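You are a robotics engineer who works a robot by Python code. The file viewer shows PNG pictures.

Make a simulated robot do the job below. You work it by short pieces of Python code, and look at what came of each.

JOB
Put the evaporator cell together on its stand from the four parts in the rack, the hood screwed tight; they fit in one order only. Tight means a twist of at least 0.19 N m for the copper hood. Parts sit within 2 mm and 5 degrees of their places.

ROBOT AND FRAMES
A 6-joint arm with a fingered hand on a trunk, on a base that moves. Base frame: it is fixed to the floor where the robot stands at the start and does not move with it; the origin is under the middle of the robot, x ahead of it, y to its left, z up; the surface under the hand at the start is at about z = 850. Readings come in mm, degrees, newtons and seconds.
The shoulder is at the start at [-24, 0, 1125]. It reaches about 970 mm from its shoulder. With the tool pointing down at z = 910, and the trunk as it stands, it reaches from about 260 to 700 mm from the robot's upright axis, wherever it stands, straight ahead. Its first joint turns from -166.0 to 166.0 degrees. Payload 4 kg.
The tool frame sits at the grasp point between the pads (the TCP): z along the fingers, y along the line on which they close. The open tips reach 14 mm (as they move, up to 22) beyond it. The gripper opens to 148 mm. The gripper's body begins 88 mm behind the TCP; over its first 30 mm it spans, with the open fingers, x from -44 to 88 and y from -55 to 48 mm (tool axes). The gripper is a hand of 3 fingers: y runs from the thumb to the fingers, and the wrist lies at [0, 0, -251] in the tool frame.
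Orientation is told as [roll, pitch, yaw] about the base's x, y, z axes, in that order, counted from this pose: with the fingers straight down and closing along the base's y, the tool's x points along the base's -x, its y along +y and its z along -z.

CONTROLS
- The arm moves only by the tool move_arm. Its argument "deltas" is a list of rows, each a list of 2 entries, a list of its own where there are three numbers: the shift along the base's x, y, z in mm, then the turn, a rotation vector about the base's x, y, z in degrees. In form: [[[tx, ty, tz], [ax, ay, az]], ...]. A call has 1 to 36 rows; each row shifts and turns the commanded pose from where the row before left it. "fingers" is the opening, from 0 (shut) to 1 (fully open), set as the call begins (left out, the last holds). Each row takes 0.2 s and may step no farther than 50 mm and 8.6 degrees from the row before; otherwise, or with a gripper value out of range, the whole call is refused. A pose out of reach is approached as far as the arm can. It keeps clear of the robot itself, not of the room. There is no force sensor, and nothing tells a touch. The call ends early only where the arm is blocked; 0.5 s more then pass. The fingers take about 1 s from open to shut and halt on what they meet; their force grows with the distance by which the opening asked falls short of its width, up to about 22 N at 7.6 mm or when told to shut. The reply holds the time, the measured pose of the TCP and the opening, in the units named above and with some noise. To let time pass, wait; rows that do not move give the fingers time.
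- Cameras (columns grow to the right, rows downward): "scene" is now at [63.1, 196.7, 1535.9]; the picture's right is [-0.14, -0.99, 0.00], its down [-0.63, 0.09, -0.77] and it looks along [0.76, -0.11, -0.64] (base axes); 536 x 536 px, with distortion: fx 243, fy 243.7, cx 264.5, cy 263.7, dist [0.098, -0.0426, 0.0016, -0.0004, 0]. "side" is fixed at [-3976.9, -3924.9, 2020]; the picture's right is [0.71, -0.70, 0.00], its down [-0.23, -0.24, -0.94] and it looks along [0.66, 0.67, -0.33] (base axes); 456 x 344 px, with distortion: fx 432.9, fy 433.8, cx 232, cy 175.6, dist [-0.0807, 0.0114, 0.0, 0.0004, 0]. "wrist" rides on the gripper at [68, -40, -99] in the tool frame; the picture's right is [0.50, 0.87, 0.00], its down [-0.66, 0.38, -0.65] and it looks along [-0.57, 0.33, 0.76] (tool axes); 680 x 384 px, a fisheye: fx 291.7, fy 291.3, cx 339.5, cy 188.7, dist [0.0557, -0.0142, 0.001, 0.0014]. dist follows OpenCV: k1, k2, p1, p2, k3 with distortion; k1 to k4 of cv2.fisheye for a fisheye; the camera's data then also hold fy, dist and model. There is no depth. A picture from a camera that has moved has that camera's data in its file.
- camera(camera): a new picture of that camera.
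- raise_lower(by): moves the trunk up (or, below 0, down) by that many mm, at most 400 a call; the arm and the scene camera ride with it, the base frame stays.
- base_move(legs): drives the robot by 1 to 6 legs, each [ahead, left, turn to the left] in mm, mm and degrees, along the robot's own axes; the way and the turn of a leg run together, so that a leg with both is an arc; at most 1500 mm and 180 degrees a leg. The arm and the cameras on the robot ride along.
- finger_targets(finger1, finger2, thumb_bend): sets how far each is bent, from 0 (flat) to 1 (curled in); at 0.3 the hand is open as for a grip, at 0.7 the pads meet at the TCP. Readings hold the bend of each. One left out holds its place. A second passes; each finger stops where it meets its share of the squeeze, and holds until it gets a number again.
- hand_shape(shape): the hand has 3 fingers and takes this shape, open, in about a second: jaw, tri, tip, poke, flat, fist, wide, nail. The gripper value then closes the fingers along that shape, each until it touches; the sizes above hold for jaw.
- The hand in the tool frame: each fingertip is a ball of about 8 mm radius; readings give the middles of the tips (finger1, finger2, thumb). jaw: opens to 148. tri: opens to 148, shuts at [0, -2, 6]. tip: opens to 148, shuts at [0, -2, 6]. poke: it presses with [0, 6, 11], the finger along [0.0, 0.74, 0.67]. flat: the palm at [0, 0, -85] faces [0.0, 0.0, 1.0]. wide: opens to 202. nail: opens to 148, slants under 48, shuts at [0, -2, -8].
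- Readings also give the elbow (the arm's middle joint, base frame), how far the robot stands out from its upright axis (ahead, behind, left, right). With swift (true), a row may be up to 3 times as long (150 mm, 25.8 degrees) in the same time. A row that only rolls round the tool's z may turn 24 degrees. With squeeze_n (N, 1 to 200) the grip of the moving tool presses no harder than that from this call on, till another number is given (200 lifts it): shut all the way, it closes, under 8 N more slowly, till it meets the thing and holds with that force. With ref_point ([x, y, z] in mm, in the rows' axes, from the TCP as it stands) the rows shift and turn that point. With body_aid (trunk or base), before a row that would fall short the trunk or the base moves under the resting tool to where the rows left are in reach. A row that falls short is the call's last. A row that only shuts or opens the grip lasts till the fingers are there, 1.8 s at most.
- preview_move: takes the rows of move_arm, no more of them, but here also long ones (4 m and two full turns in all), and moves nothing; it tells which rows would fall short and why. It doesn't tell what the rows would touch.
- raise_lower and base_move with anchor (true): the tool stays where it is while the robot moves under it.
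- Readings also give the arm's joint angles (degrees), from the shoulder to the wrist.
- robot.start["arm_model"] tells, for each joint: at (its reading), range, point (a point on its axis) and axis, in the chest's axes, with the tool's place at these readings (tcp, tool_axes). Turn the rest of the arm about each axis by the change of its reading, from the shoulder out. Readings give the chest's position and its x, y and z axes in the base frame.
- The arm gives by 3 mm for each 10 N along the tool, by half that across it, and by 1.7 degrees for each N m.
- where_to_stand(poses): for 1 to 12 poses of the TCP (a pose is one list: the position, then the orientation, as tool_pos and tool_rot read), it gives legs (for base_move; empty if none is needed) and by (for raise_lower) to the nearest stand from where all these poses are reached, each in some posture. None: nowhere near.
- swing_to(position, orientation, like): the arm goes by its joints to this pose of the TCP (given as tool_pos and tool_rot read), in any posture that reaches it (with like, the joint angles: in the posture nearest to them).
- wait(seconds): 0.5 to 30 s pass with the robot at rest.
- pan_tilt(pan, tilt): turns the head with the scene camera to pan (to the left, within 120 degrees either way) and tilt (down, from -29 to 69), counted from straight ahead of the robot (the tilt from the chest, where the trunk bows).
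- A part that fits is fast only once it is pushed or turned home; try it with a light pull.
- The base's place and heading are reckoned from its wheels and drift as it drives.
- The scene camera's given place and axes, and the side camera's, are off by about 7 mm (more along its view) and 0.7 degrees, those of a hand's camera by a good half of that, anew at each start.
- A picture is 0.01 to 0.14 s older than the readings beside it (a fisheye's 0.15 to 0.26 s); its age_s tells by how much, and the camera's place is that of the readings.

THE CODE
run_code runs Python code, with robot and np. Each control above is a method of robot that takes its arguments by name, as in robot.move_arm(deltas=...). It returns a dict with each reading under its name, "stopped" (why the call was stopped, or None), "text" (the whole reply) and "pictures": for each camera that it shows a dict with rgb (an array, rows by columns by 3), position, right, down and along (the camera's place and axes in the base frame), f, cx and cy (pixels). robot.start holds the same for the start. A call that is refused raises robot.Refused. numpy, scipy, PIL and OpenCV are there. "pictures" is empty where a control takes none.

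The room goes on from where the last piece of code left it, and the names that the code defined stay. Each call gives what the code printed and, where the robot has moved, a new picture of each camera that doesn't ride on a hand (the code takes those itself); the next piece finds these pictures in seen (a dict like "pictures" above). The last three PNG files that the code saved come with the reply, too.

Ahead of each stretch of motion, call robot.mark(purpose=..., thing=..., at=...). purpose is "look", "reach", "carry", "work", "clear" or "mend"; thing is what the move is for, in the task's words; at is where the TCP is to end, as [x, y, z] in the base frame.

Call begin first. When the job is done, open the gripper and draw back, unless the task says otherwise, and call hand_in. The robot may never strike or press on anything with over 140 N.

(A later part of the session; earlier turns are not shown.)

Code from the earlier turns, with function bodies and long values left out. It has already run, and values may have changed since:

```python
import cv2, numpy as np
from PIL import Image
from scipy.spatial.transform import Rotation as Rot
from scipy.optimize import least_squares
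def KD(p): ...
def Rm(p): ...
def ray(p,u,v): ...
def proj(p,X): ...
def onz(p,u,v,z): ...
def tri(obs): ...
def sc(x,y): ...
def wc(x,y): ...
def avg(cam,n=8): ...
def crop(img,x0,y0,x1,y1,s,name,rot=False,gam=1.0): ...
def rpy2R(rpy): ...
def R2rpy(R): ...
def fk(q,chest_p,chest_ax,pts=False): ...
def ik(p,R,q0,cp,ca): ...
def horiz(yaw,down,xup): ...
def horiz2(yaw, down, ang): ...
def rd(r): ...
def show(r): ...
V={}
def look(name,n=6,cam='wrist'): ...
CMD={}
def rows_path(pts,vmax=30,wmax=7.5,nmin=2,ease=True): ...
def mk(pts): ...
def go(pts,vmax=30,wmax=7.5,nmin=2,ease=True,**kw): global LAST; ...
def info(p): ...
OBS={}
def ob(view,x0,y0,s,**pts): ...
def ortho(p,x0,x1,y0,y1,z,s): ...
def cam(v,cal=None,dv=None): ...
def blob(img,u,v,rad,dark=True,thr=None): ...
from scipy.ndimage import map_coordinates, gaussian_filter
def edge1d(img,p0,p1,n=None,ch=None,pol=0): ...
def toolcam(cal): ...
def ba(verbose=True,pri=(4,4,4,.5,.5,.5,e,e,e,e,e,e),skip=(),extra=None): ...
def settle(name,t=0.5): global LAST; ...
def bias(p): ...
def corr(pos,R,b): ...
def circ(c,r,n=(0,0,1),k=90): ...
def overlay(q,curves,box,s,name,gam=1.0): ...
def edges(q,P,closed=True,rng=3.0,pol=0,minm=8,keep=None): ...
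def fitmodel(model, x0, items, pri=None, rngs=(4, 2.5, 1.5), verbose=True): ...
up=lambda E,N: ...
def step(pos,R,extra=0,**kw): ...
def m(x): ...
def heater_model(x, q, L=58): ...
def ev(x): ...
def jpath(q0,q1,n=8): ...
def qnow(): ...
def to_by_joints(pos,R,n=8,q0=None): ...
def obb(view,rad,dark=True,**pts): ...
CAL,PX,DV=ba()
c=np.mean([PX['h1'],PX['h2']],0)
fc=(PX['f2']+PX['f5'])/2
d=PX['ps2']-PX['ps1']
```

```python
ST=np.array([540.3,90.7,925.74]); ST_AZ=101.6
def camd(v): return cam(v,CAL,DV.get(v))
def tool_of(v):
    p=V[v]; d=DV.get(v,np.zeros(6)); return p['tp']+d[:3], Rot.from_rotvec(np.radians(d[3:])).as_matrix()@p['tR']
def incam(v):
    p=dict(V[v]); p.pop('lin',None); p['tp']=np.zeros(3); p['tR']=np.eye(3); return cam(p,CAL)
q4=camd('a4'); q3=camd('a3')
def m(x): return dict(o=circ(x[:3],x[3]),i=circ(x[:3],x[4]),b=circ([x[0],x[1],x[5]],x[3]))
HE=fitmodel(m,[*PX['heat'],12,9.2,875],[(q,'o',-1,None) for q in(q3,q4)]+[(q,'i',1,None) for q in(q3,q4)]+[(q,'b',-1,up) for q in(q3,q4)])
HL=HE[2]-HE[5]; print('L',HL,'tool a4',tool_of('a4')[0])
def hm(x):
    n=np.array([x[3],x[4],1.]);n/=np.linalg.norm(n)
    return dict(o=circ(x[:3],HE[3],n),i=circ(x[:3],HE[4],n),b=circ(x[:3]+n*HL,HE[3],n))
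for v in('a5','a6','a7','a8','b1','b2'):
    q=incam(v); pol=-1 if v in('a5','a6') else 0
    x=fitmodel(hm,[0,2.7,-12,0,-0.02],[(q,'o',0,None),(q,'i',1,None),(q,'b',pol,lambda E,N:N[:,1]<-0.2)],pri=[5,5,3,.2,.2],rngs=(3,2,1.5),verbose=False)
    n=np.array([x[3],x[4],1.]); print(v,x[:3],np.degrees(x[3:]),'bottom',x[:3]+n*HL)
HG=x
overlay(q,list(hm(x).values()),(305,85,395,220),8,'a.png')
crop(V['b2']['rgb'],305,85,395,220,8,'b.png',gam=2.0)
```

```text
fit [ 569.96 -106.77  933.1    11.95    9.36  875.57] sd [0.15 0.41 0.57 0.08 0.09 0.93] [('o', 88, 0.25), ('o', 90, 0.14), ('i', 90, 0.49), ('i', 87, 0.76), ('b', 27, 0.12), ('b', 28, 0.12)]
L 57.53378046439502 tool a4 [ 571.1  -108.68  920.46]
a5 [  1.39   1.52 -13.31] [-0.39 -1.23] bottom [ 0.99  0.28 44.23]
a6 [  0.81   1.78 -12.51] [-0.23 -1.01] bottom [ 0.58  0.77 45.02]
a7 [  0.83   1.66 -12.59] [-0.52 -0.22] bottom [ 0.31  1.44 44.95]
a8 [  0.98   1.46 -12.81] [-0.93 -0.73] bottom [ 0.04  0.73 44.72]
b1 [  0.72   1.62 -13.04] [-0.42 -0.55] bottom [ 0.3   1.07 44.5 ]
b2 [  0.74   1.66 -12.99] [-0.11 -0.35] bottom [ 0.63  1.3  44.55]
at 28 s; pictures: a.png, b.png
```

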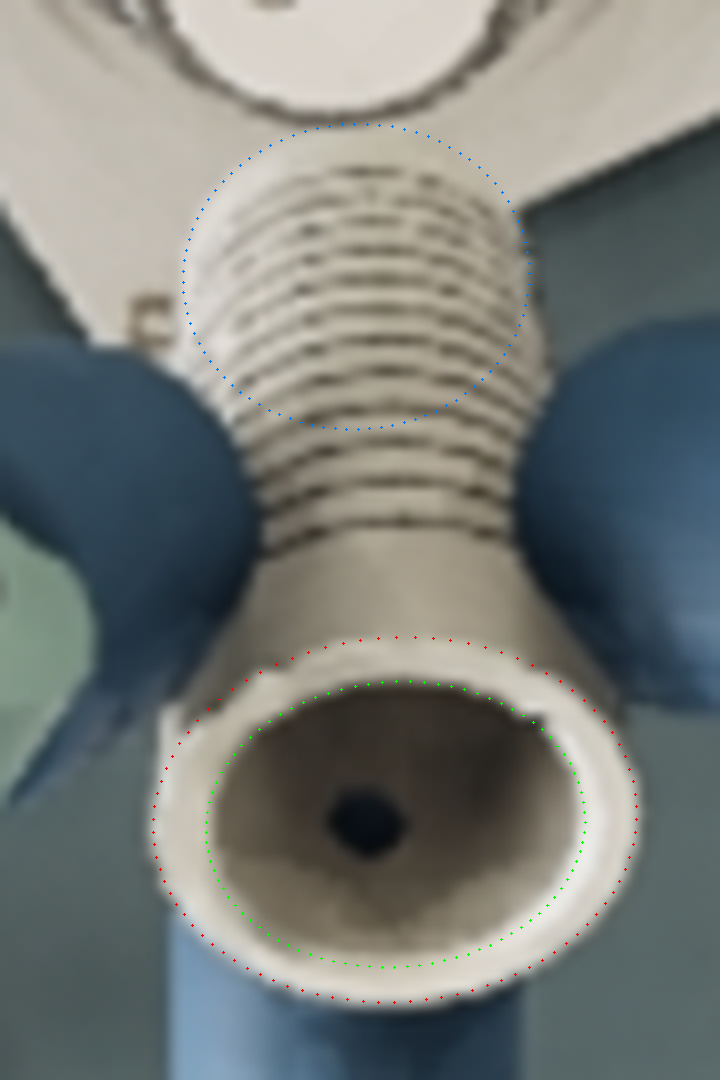

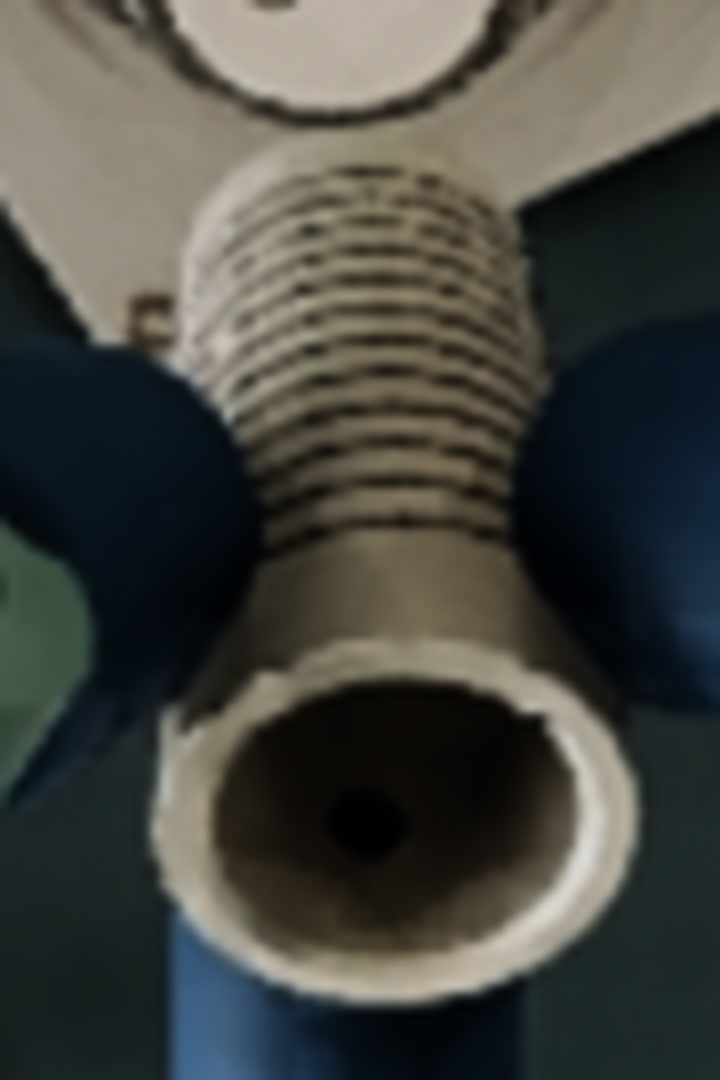

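```python
def ringcen(img,u,v,rad=7):
    # centre of a screw head by point symmetry
    g=img.astype(float).mean(2); yy,xx=np.mgrid[-rad:rad+.1:.5,-rad:rad+.1:.5]; m=xx**2+yy**2<=rad**2; xx,yy=xx[m],yy[m]
    f=lambda c: map_coordinates(g,[c[1]+yy,c[0]+xx],order=3,mode='nearest')-map_coordinates(g,[c[1]-yy,c[0]-xx],order=3,mode='nearest')
    best=min(([u+a,v+b] for a in np.arange(-3,3.1,1) for b in np.arange(-3,3.1,1)),key=lambda c:np.sum(f(c)**2))
    return tuple(least_squares(f,best).x)
for k,a in(('f1',-48.4),('f2',-108.4),('f3',-168.4),('f4',131.6),('f5',71.6),('f6',11.6)):
    PX[k]=np.array([ST[0]+29.22*np.cos(np.radians(a)),ST[1]+29.22*np.sin(np.radians(a)),876.82])
PX['ps3']=2*np.array([540.36,90.99,864.35])-PX['ps2']
def locate(v,keys,sig=(1.5,.08),verbose=True):
    q=cam(v); img=V[v]['rgb']; O={}
    for k in keys:
        u,w=proj(q,PX[k])[0]
        if not(6<u<674 and 5<w<378): continue
        px=291.7/np.linalg.norm(PX[k]-q['position'])
        try: O[k]=blob(img,u,w,int(5*px)+1)[0] if k[0] in 'fh' else ringcen(img,u,w,4.5*px)
        except Exception as ex: print(k,'fail')
    ks=list(O); P=np.array([PX[k] for k in ks]); U=np.array([O[k] for k in ks])
    f=lambda d: np.r_[((proj(cam(v,CAL,d),P)-U)/.2).ravel(),d[:3]/sig[0],d[3:]/sig[1]]
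    s=least_squares(f,np.zeros(6),loss='soft_l1'); DV[v]=s.x
    if verbose: print(v,'dv',s.x,'sd',np.sqrt(np.diag(np.linalg.inv(s.jac.T@s.jac)))[:3],{k:(r*.2).round(1).tolist() for k,r in zip(ks,s.fun[:-6].reshape(-1,2))})
    tp,tR=tool_of(v)
    if verbose: print('  true tool',tp,R2rpy(tR),'vs cmd',tp-CMD['p'])
    return tp,tR
def heater_now(v):
    global HG
    q=incam(v)
    HG=fitmodel(hm,HG,[(q,'o',0,None),(q,'i',1,None),(q,'b',0,lambda E,N:N[:,1]<-0.2)],pri=[5,5,3,.2,.2],rngs=(2,1.5),verbose=False)
    tp,tR=tool_of(v); n=np.array([HG[3],HG[4],1.])
    print('  in hand',HG[:3],np.degrees(HG[3:]),'top',tp+tR@HG[:3]-ST,'bottom',tp+tR@(HG[:3]+n*HL)-ST,'tips',tp+tR@(HG[:3]+n*(HL+11))-ST)
    print('  by fixed grip: tips',tp+tR@np.array([.45,1.1,55.5])-ST)
locate('b2',['f2','f3','f4','f5','ps1','ps4'])
r=go([([541.5,89.0,1000],[0,0,-47.6]),([540.9,89.2,987],[0,0,-47.6])],vmax=12)
p=settle('b3',0.6)
locate('b3',['f2','f3','f4','f5','ps1','ps4']); heater_now('b3')
q=camd('b3'); overlay(q,[circ(ST,15.5),np.array([PX['h1'],PX['h2']])],(290,15,410,150),8,'a.png')
```

```text
b2 dv [ 1.42 -0.06  0.6   0.   -0.    0.02] sd [0.23 0.22 0.4 ] {'f2': [-0.0, 0.0], 'f3': [-0.1, 0.0], 'f4': [-0.0, 0.0], 'f5': [0.1, -0.0], 'ps1': [0.0, -0.0], 'ps4': [0.1, -0.1]}
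  true tool [ 545.31   88.36 1020.87] [  0.02  -0.14 -47.99] vs cmd [-0.69  0.36 -1.13]
t 29.5 pos [540.5, 88.9, 988.4] rot [0.1, -0.1, -47.5] w 19.9 stop None q [-10.3, 24.4, 0.0, 96.4, -1.8, 51.6, -31.2] bend [0.65, 0.65, 0.65]
   rows 3 err [-0.4 -0.3  1.4] [-0.01 -0.14  0.1 ]
b3 tp [541.22  90.34 986.54] rpy [  0.07  -0.08 -47.5 ] vs cmd [ 0.32  1.14 -0.46] [-0.01 -0.11  0.1 ]
b3 dv [-0.41 -0.21 -0.18  0.01 -0.01 -0.  ] sd [0.19 0.17 0.36] {'f2': [-0.2, -0.0], 'f3': [-0.0, -0.0], 'f4': [-0.0, -0.0], 'f5': [0.1, 0.0], 'ps1': [0.2, -0.0], 'ps4': [0.0, -0.0]}
  true tool [540.81  90.13 986.37] [  0.08  -0.07 -47.5 ] vs cmd [-0.09  0.93 -0.63]
  in hand [  0.8    1.59 -13.17] [-0.27 -0.32] top [ 1.12  1.09 73.8 ] bottom [ 1.18  0.68 16.26] tips [1.19 0.6  5.26]
  by fixed grip: tips [1.12 0.51 5.13]
at 30 s; pictures: scene, side, a.png
```

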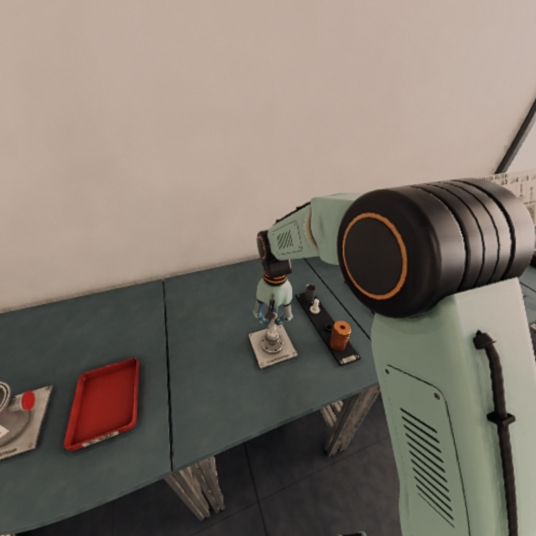

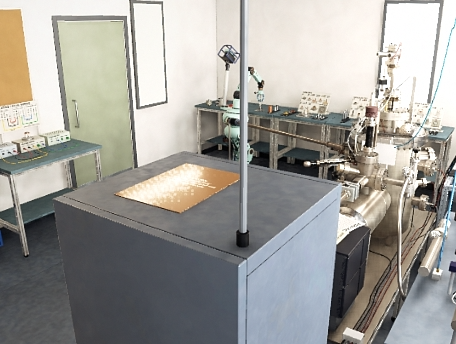

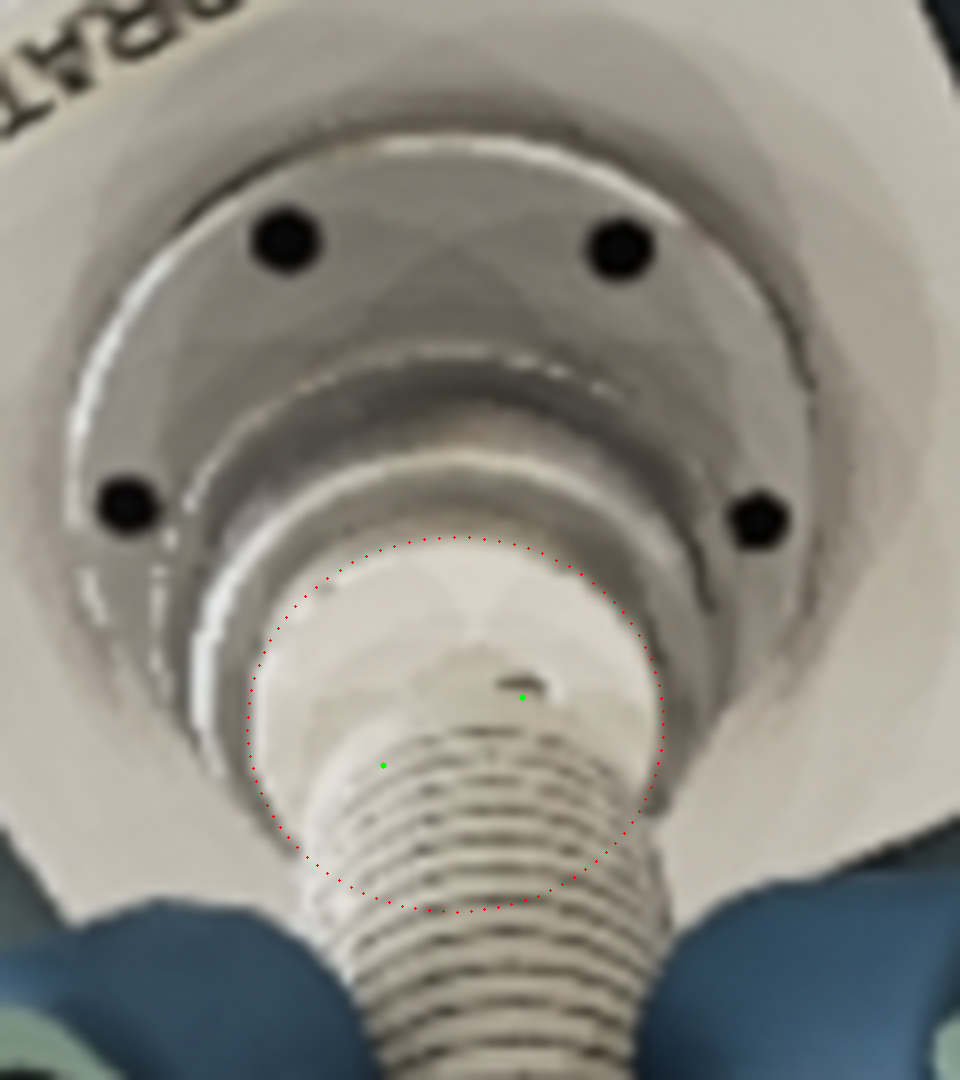

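```python
r=go([(CMD['p']+[-1.1,-0.55,-3],CMD['R'])],vmax=2)
p=settle('b4',0.5)
locate('b4',['f2','f3','f4','f5','ps1','ps4']); heater_now('b4')
q=camd('b4'); overlay(q,[circ(ST,15.5),np.array([PX['h1'],PX['h2']])],(290,15,410,150),8,'a.png')
```

```text
t 30.8 pos [537.9, 87.8, 985.2] rot [0.1, -0.1, -47.5] w 19.8 stop None q [-10.2, 24.4, 0.0, 96.9, -1.8, 51.1, -31.3] bend [0.65, 0.65, 0.65]
   rows 2 err [-1.9  -0.85  1.2 ] [-0.01 -0.14  0.1 ]
b4 tp [539.92  88.46 984.72] rpy [  0.1   -0.21 -47.46] vs cmd [ 0.12 -0.19  0.72] [-0.09 -0.22  0.14]
b4 dv [-0.48  0.49 -0.42  0.02 -0.01  0.01] sd [0.19 0.17 0.33] {'f2': [0.0, 0.1], 'f3': [-0.1, 0.0], 'f4': [-0.0, -0.1], 'f5': [-0.1, 0.0], 'ps1': [0.1, -0.1], 'ps4': [0.1, 0.0]}
  true tool [539.44  88.94 984.3 ] [  0.12  -0.2  -47.45] vs cmd [-0.36  0.29  0.3 ]
  in hand [  0.79   1.05 -12.89] [-0.96  0.55] top [-0.67 -0.45 71.45] bottom [ 0.61 -0.85 13.92] tips [ 0.86 -0.93  2.92]
  by fixed grip: tips [-0.13 -0.75  3.06]
at 31 s; pictures: scene, side, a.png
```

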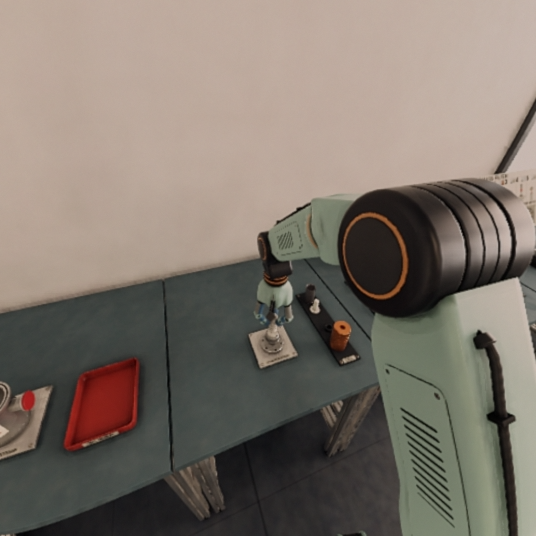

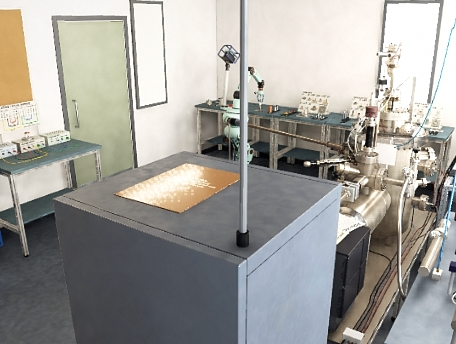

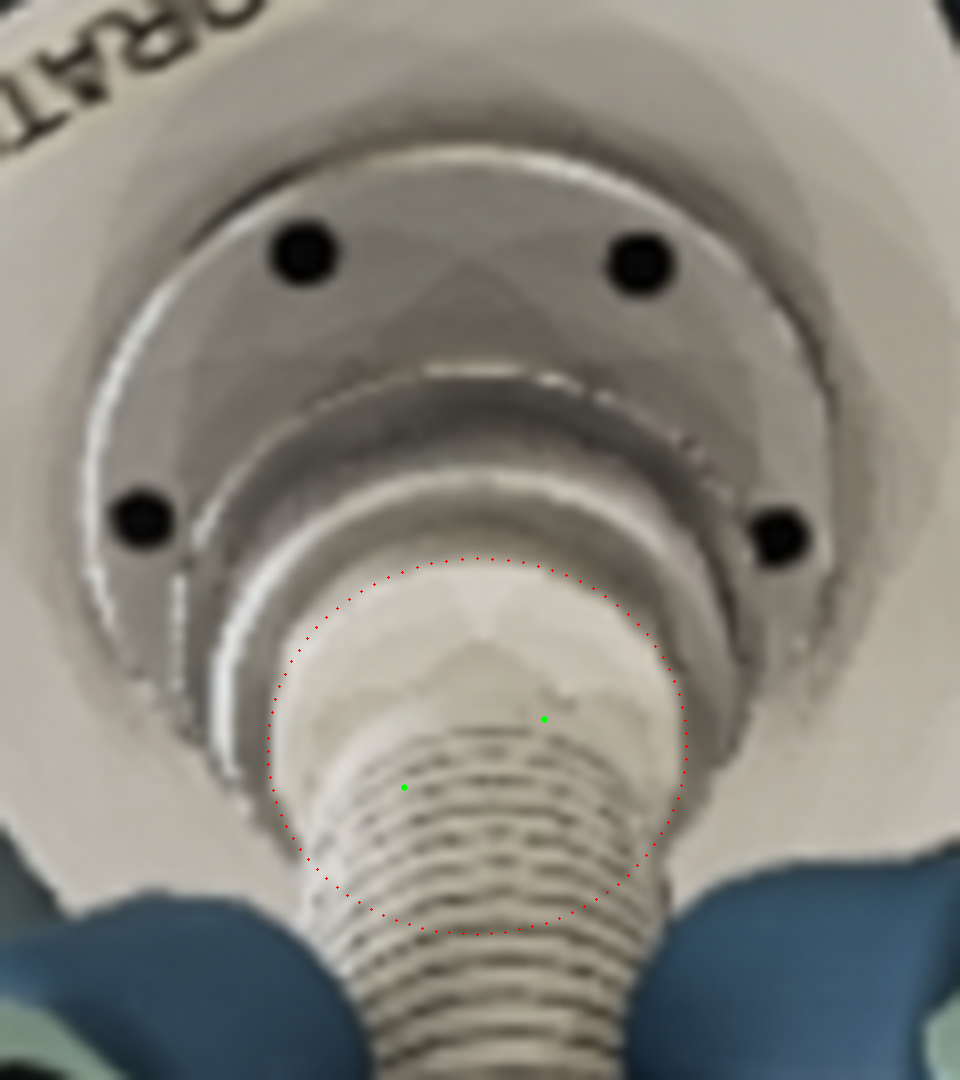

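```python
print(LAST['fingertips'],LAST['grip_width'])
a=np.hstack([V[v]['rgb'][80:290,265:435] for v in('b3','b4')])
Image.fromarray(a).resize((a.shape[1]*4,a.shape[0]*4),Image.LANCZOS).save('a.png')
def diffim(v1,v2,box,s,name):
    x0,y0,x1,y1=box; a=V[v1]['rgb'][y0:y1,x0:x1].astype(float).mean(2); b=V[v2]['rgb'][y0:y1,x0:x1].astype(float).mean(2); b*=a.mean()/b.mean()
    Image.fromarray(np.clip(np.dstack([a,b,b]),0,255).astype(np.uint8)).resize(((x1-x0)*s,(y1-y0)*s),Image.LANCZOS).save(name)
diffim('b3','b4',(160,60,540,300),3,'b.png')
diffim('b2','b3',(160,60,540,300),3,'c.png')
```

```text
[[14.9, 7.6, 4.9], [-15.3, 8.3, 5.3], [0.1, -14.8, 4.8]] 19.7
at 31 s; pictures: a.png, b.png, c.png
```

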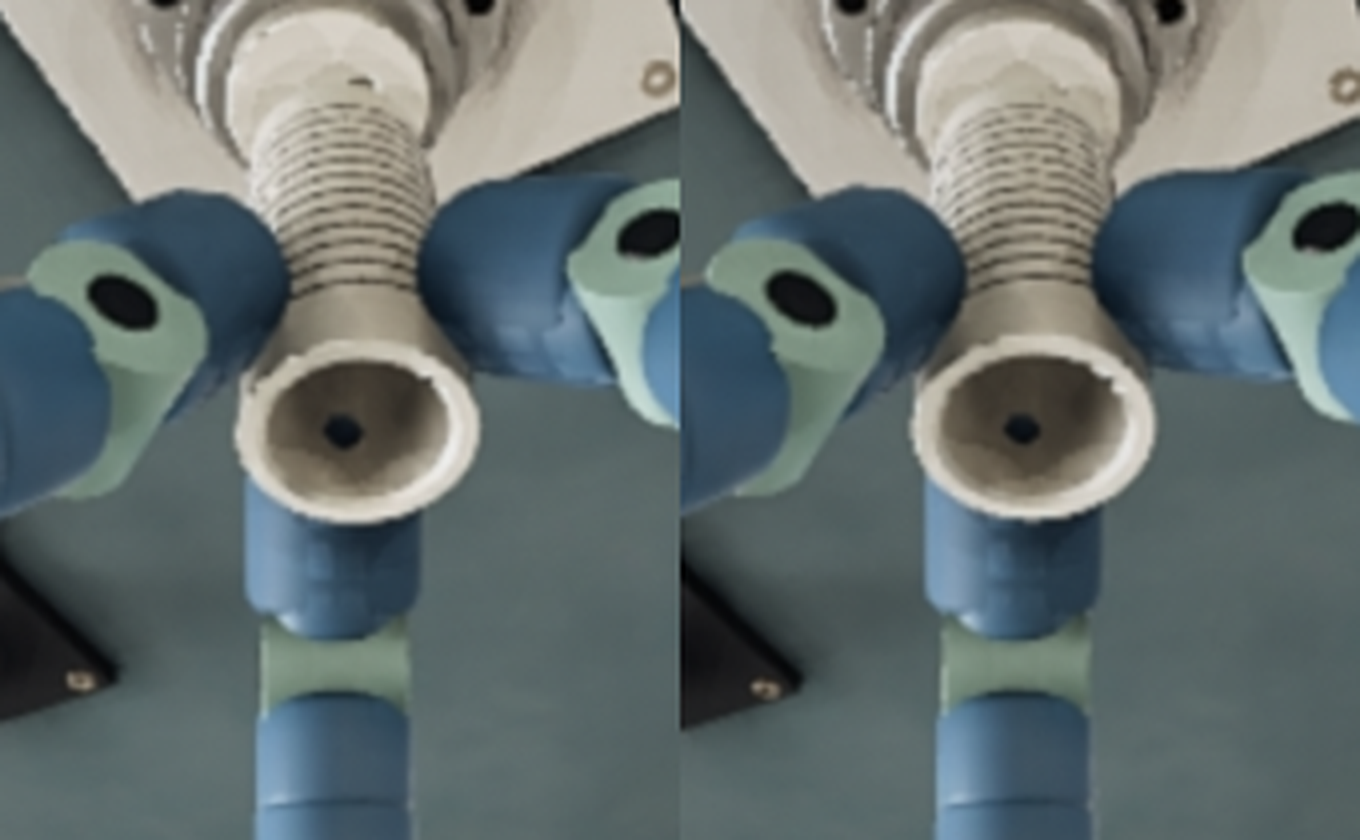

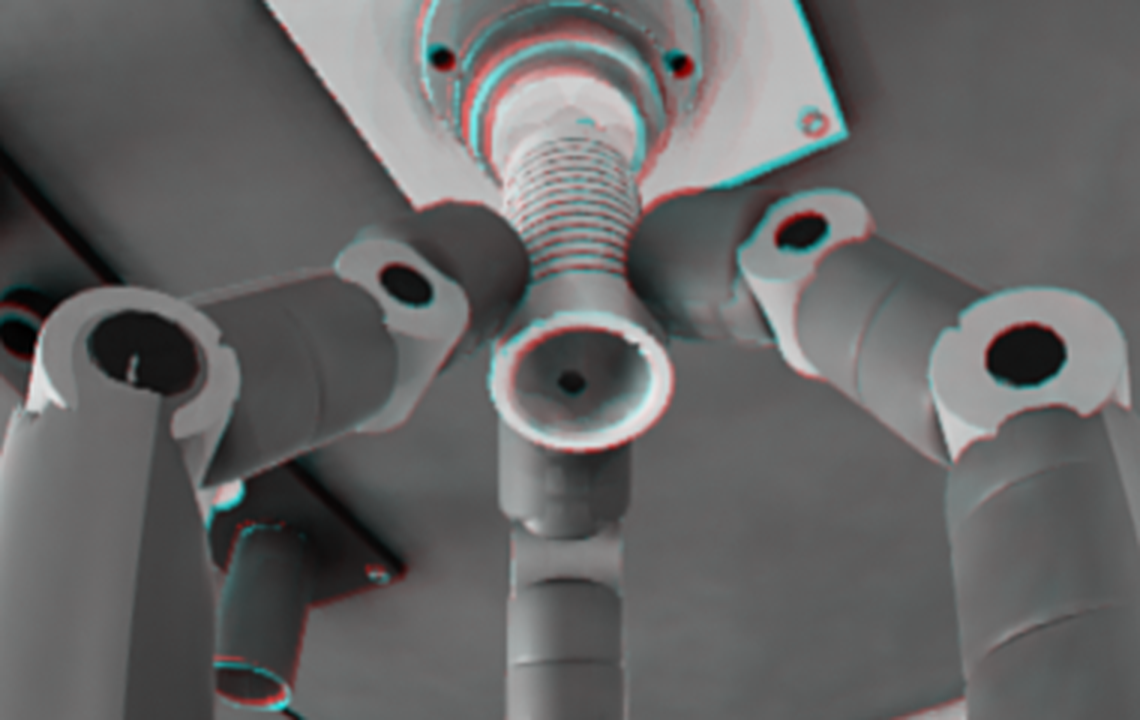

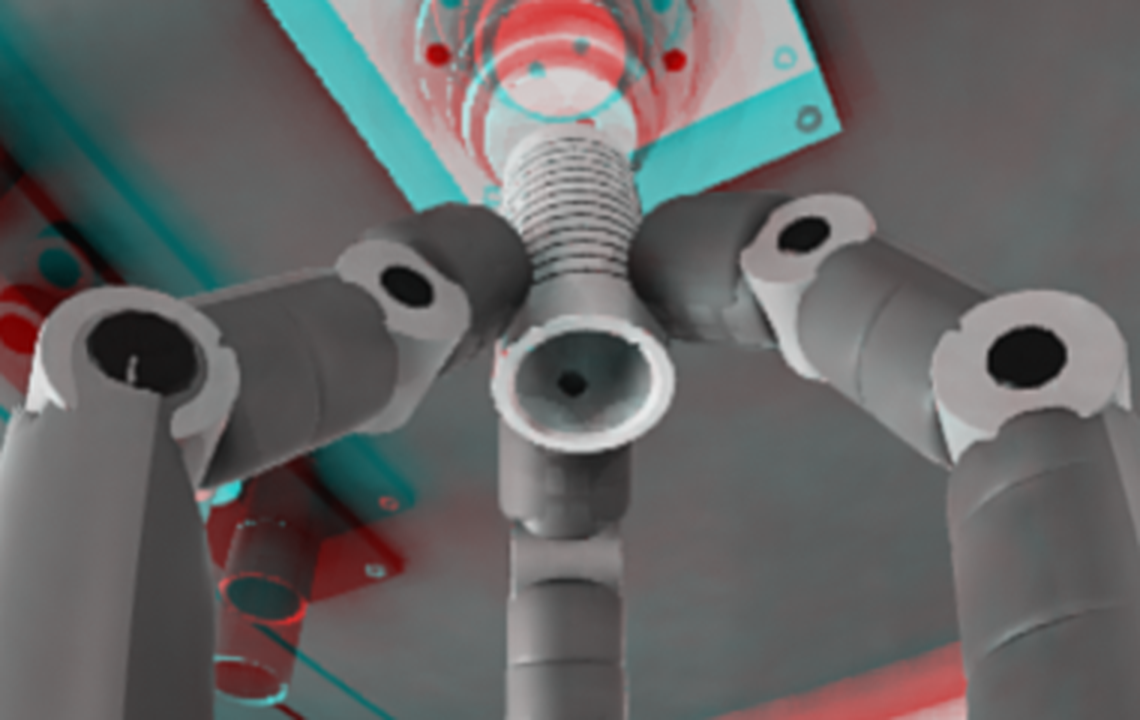

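```python
robot.mark(purpose='work',thing='heater',at=[540,89.5,970])
r=go([(CMD['p']+[0,0.6,-1],CMD['R']),(CMD['p']+[0,0.6,-4.5],CMD['R'])],vmax=1.5,ease=False)
p=settle('b5',0.5); print(LAST['fingertips'])
locate('b5',['f2','f3','f4','f5','ps1','ps4']); heater_now('b5')
q=camd('b5'); overlay(q,[circ(ST,15.5),np.array([PX['h1'],PX['h2']])],(290,15,410,150),8,'a.png')
diffim('b4','b5',(160,60,540,300),3,'b.png')
```

```text
t 32.3 pos [538.7, 89.6, 979.6] rot [0.1, -0.1, -47.5] w 19.7 stop None q [-10.2, 24.8, 0.0, 97.2, -1.9, 50.3, -31.2] bend [0.65, 0.65, 0.66]
   rows 4 err [-1.1   0.35  0.1 ] [-0.01 -0.14  0.1 ]
b5 tp [538.46  89.19 979.67] rpy [  0.13  -0.15 -47.51] vs cmd [-1.34 -0.06  0.17] [-0.03 -0.2   0.09]
[[13.8, 9.7, 6.0], [-15.3, 8.3, 5.3], [0.1, -14.8, 4.8]]
b5 dv [ 0.52  0.35 -0.48  0.01  0.    0.04] sd [0.18 0.16 0.31] {'f2': [0.0, 0.1], 'f3': [-0.1, 0.1], 'f4': [-0.0, 0.0], 'f5': [0.0, -0.1], 'ps1': [0.1, -0.1], 'ps4': [0.1, -0.1]}
  true tool [538.98  89.54 979.19] [  0.13  -0.14 -47.48] vs cmd [-0.82  0.29 -0.31]
  in hand [  0.66   1.12 -12.83] [-0.94  0.53] top [-0.98  0.09 66.28] bottom [ 0.25 -0.26  8.75] tips [ 0.49 -0.33 -2.25]
  by fixed grip: tips [-0.62 -0.1  -2.05]
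at 33 s; pictures: scene, side, a.png, b.png
```

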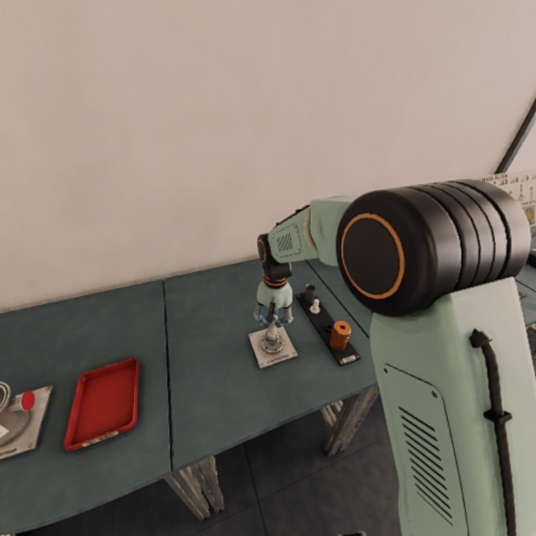

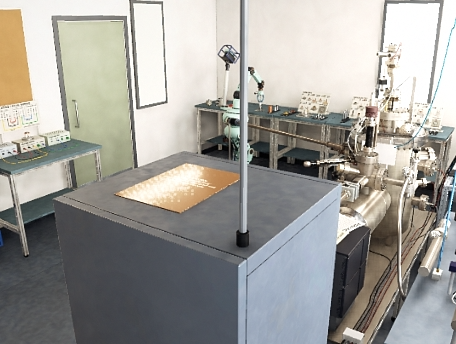

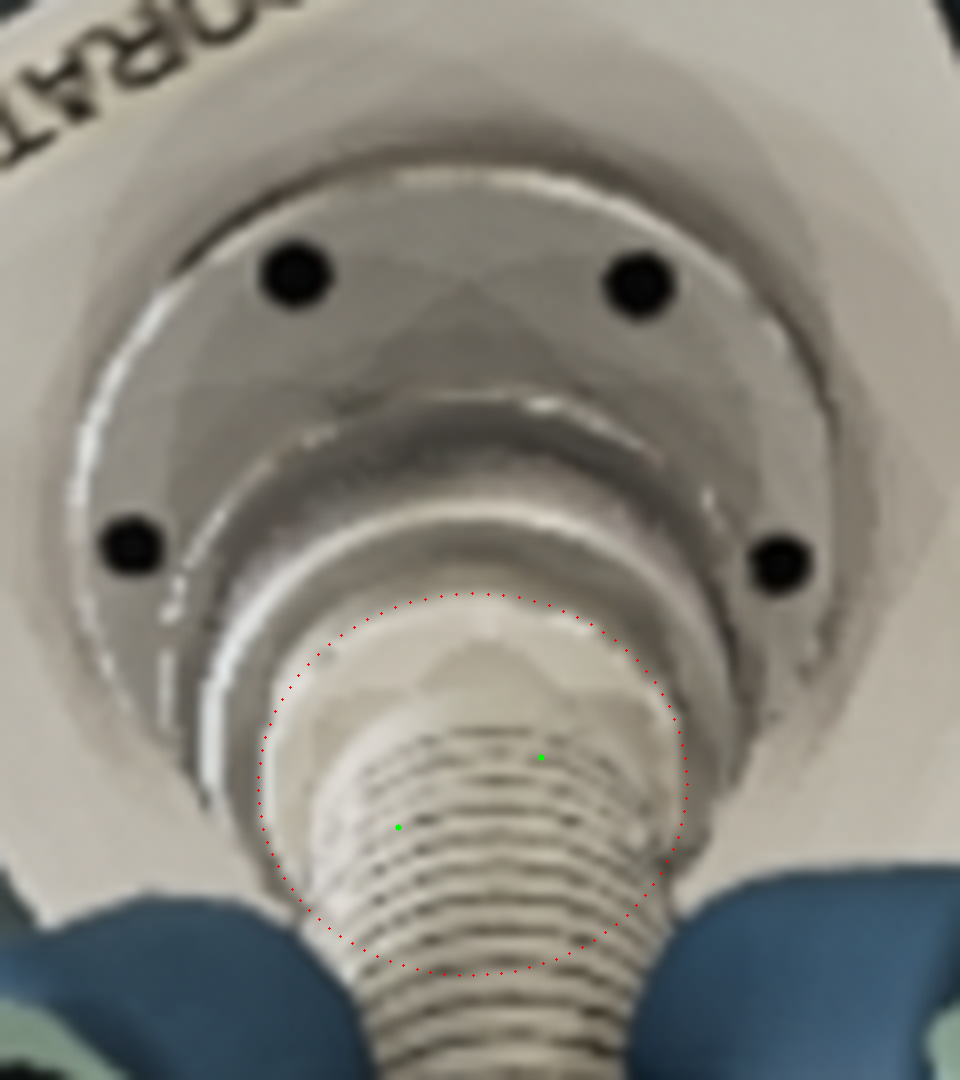

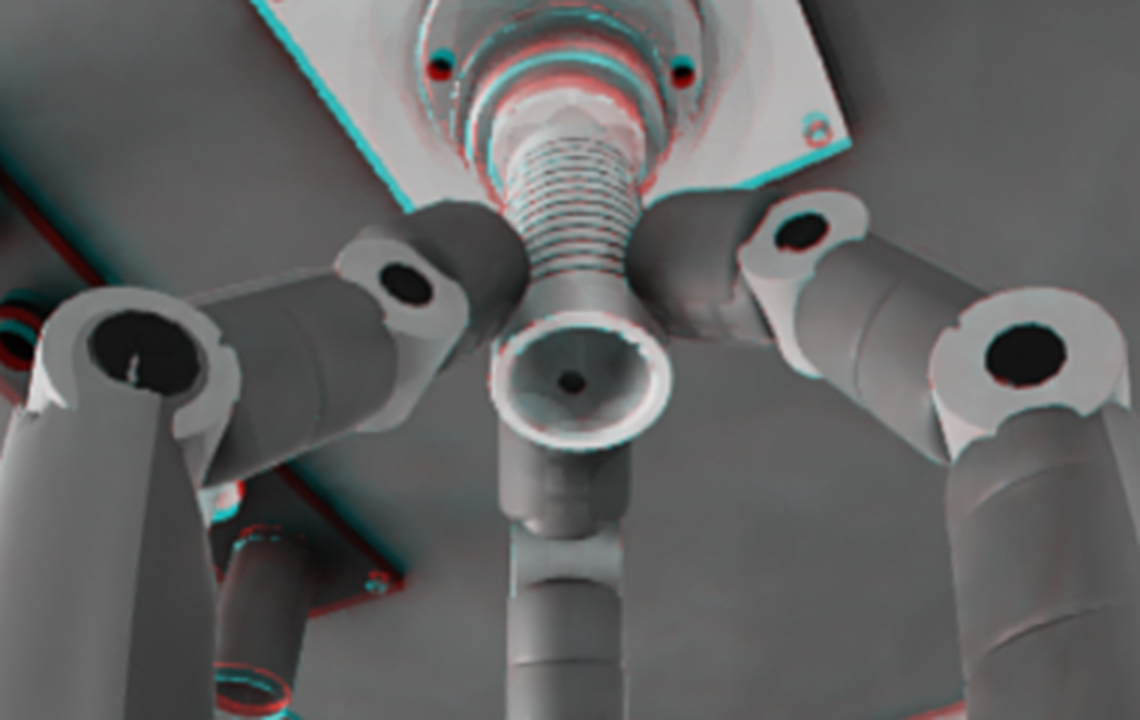

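```python
r=go([(CMD['p']+[0.4,0,-5],CMD['R'])],vmax=1.7,ease=False)
p=settle('b6',0.5); print(LAST['fingertips'])
locate('b6',['f2','f3','f4','f5','ps1','ps4']); heater_now('b6')
q=camd('b6'); overlay(q,[circ(ST,15.5),np.array([PX['h1'],PX['h2']])],(290,15,410,150),8,'a.png')
diffim('b5','b6',(160,60,540,300),3,'b.png')
```

```text
t 33.7 pos [539.6, 89.0, 977.3] rot [0.2, -0.1, -47.5] w 19.6 stop None q [-10.2, 25.2, 0.0, 97.2, -1.8, 50.0, -31.3] bend [0.65, 0.65, 0.66]
   rows 3 err [-0.6  -0.25  2.8 ] [ 0.06 -0.22  0.1 ]
b6 tp [538.78  89.13 977.15] rpy [  0.16  -0.19 -47.48] vs cmd [-1.42 -0.12  2.65] [-0.03 -0.25  0.12]
[[13.8, 9.7, 6.0], [-15.3, 8.3, 5.3], [0.1, -14.8, 4.8]]
b6 dv [ 0.92  0.36 -1.17  0.02 -0.01 -0.  ] sd [0.18 0.16 0.34] {'f2': [-0.1, 0.0], 'f3': [-0.1, 0.1], 'f4': [0.0, -0.0], 'f5': [-0.0, 0.1], 'ps1': [0.2, -0.1], 'ps4': [0.1, -0.1]}
  true tool [539.7   89.49 975.98] [  0.18  -0.18 -47.48] vs cmd [-0.5   0.24  1.48]
  in hand [  0.47   1.6  -13.12] [-0.72 -0.52] top [ 0.2   0.22 63.36] bottom [ 0.57 -0.68  5.83] tips [ 0.64 -0.86 -5.17]
  by fixed grip: tips [ 0.16 -0.15 -5.26]
at 34 s; pictures: scene, side, a.png, b.png
```

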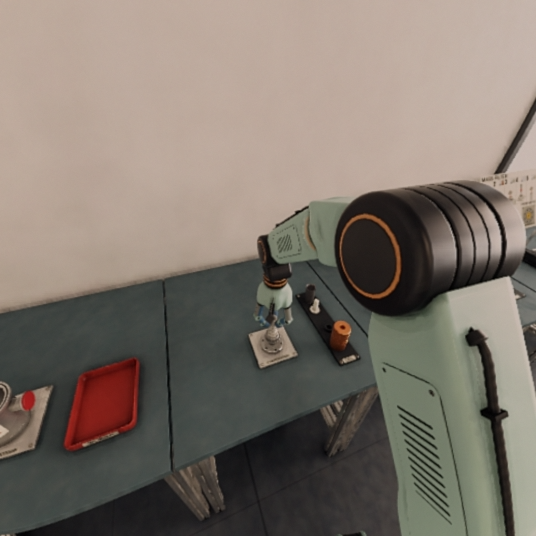

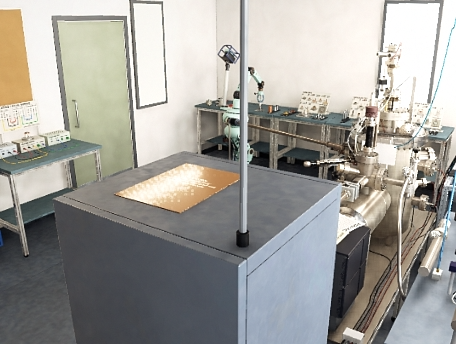

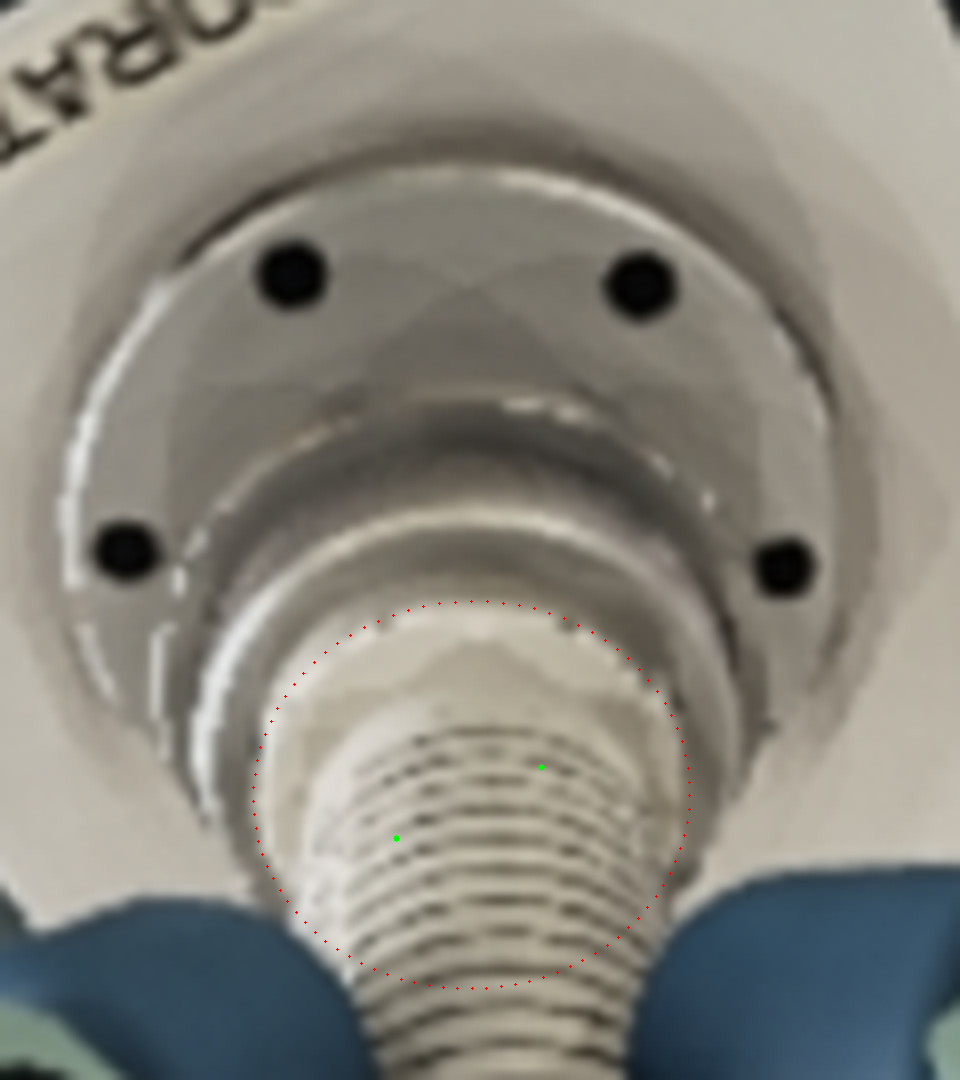

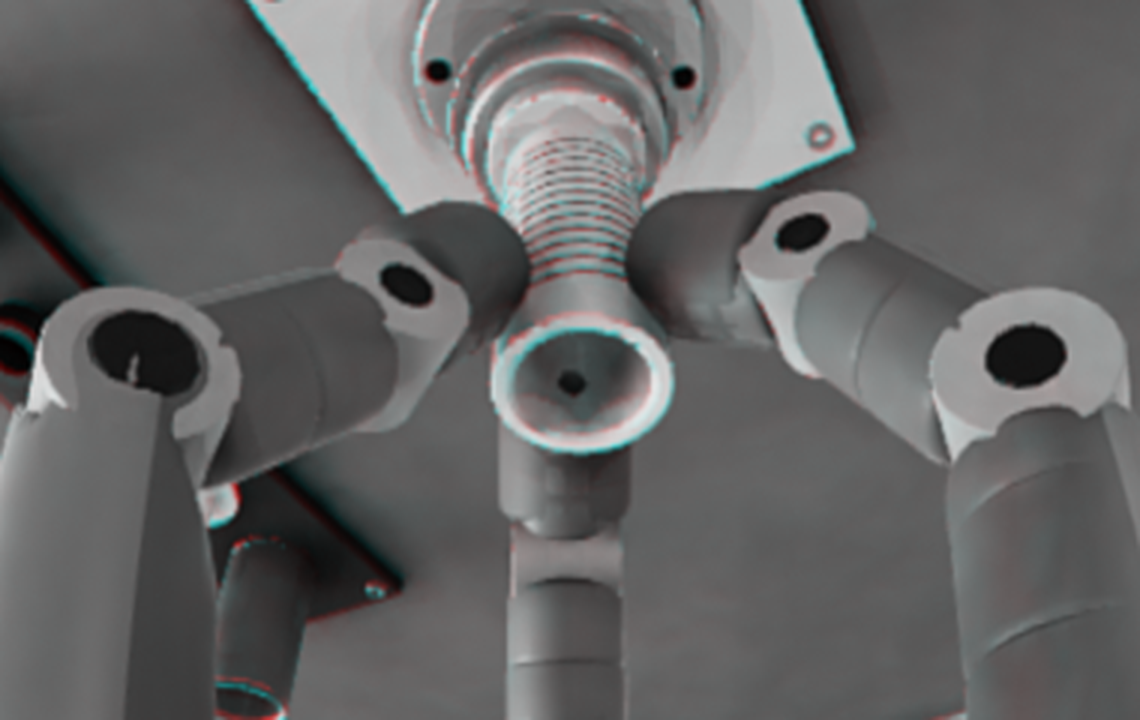

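```python
r=go([(CMD['p']+[0,0,-4],CMD['R'])],vmax=1.4,ease=False)
p=settle('b7',0.5); print(LAST['fingertips'])
locate('b7',['f2','f3','f4','f5','ps1','ps4']); heater_now('b7')
q=camd('b7'); overlay(q,[circ(ST,15.5),np.array([PX['h1'],PX['h2']])],(290,15,410,150),8,'a.png')
diffim('b6','b7',(160,60,540,300),3,'b.png')
```

```text
t 35.1 pos [537.8, 88.6, 975.5] rot [0.3, -0.2, -47.5] w 19.8 stop None q [-10.2, 25.4, 0.0, 97.4, -1.9, 49.6, -31.3] bend [0.65, 0.65, 0.65]
   rows 3 err [-2.4  -0.65  5.  ] [ 0.05 -0.36  0.1 ]
b7 tp [539.71  89.93 974.32] rpy [  0.2   -0.32 -47.39] vs cmd [-0.49  0.68  3.82] [-0.1  -0.36  0.21]
[[13.8, 9.7, 6.0], [-15.3, 8.3, 5.3], [0.1, -14.8, 4.8]]
b7 dv [-0.2  -0.35 -0.78  0.04 -0.01 -0.02] sd [0.18 0.17 0.35] {'f2': [-0.0, -0.0], 'f3': [-0.0, 0.1], 'f4': [-0.1, -0.0], 'f5': [-0.1, 0.1], 'ps1': [0.1, -0.1], 'ps4': [0.2, 0.0]}
  true tool [539.5   89.58 973.54] [  0.24  -0.3  -47.41] vs cmd [-0.7   0.33  3.04]
  in hand [  0.4    1.52 -13.86] [ 0.3 -0.2] top [-0.04  0.22 61.67] bottom [-0.01  0.24  4.13] tips [-0.01  0.25 -6.87]
  by fixed grip: tips [ 0.07 -0.1  -7.7 ]
at 36 s; pictures: scene, side, a.png, b.png
```

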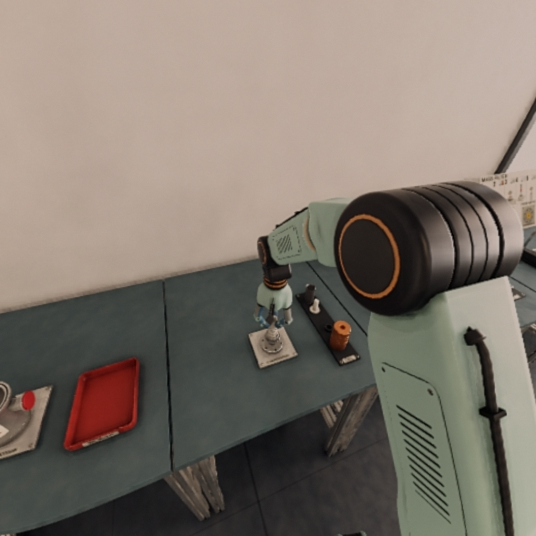

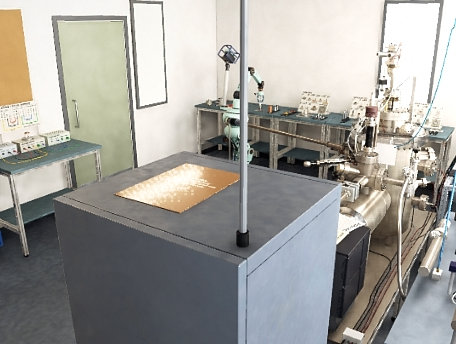

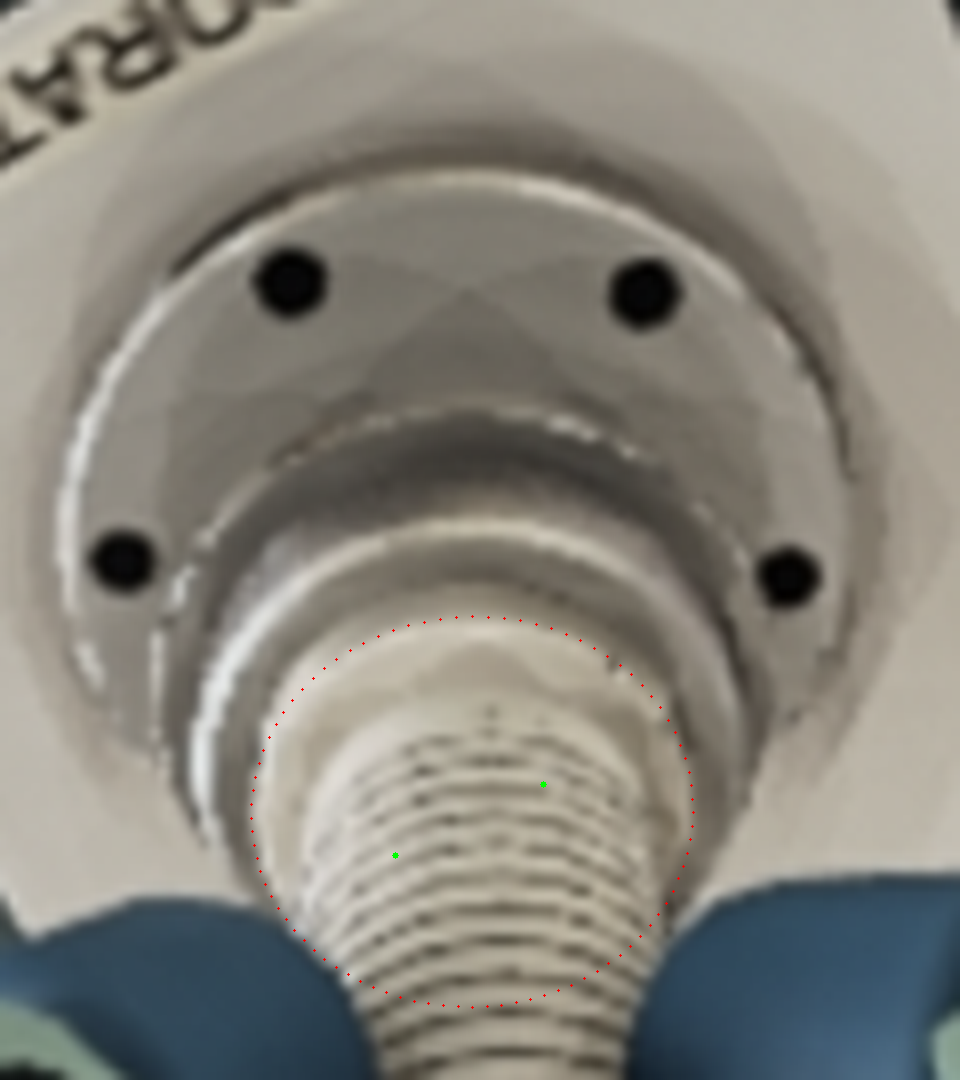

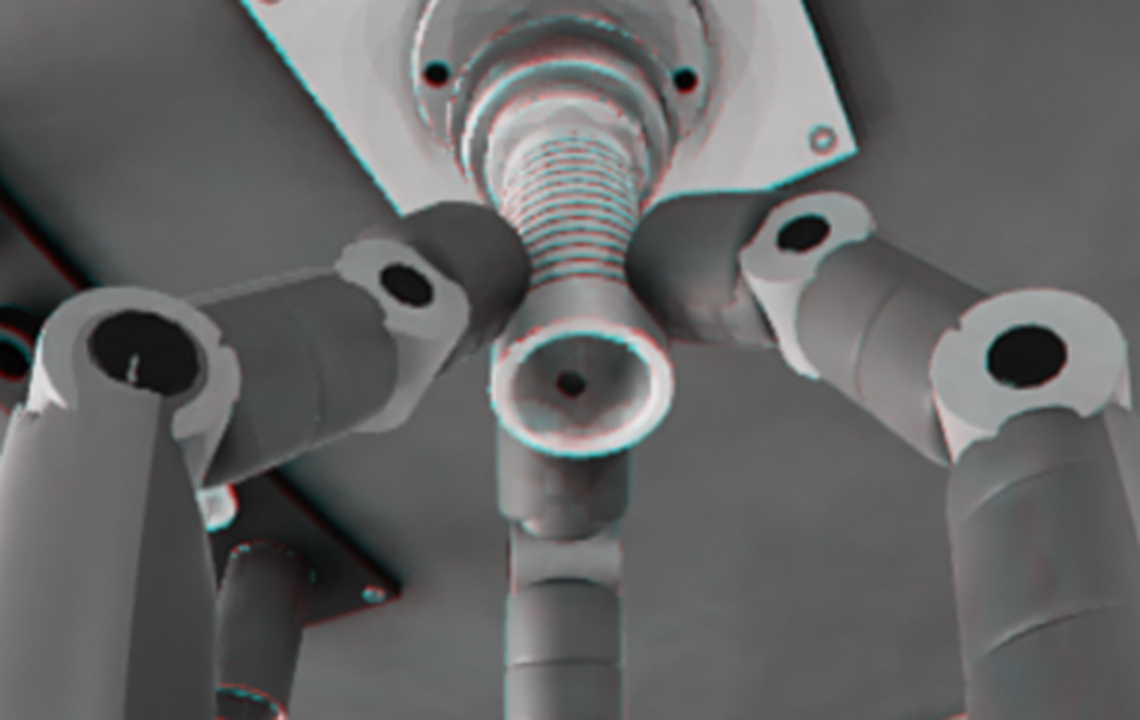

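```python
r=go([(CMD['p']+[0,0,-4],CMD['R'])],vmax=1.4,ease=False)
p=settle('b8',0.5); print(LAST['fingertips'])
locate('b8',['f2','f3','f4','f5','ps1','ps4']); heater_now('b8')
q=camd('b8'); overlay(q,[circ(ST,15.5),circ(ST,12)],(290,15,410,150),8,'a.png')
diffim('b7','b8',(160,60,540,300),3,'b.png')
```

```text
t 36.5 pos [537.3, 88.3, 970.0] rot [0.0, -0.2, -47.4] w 19.8 stop None q [-10.2, 25.7, 0.0, 97.6, -1.9, 49.1, -31.3] bend [0.65, 0.65, 0.65]
   rows 3 err [-2.9  -0.95  3.5 ] [-0.15 -0.14  0.2 ]
b8 tp [539.19  89.51 969.26] rpy [  0.19  -0.19 -47.51] vs cmd [-1.01  0.26  2.76] [-0.02 -0.27  0.09]
[[13.8, 9.7, 6.0], [-15.3, 8.3, 5.3], [0.1, -14.8, 4.8]]
b8 dv [ 0.28 -0.12  0.6   0.02 -0.01  0.05] sd [0.18 0.15 0.36] {'f2': [-0.1, 0.1], 'f3': [-0.1, 0.0], 'f4': [-0.0, -0.1], 'f5': [-0.1, 0.0], 'ps1': [0.1, 0.0], 'ps4': [0.2, -0.0]}
  true tool [539.47  89.4  969.86] [  0.21  -0.19 -47.47] vs cmd [-0.73  0.15  3.36]
  in hand [  0.5    1.42 -13.88] [ 0.24 -0.04] top [-0.19  0.02 58.01] bottom [-0.11  0.18  0.47] tips [ -0.09   0.21 -10.53]
  by fixed grip: tips [ -0.05  -0.23 -11.38]
at 37 s; pictures: scene, side, a.png, b.png
```

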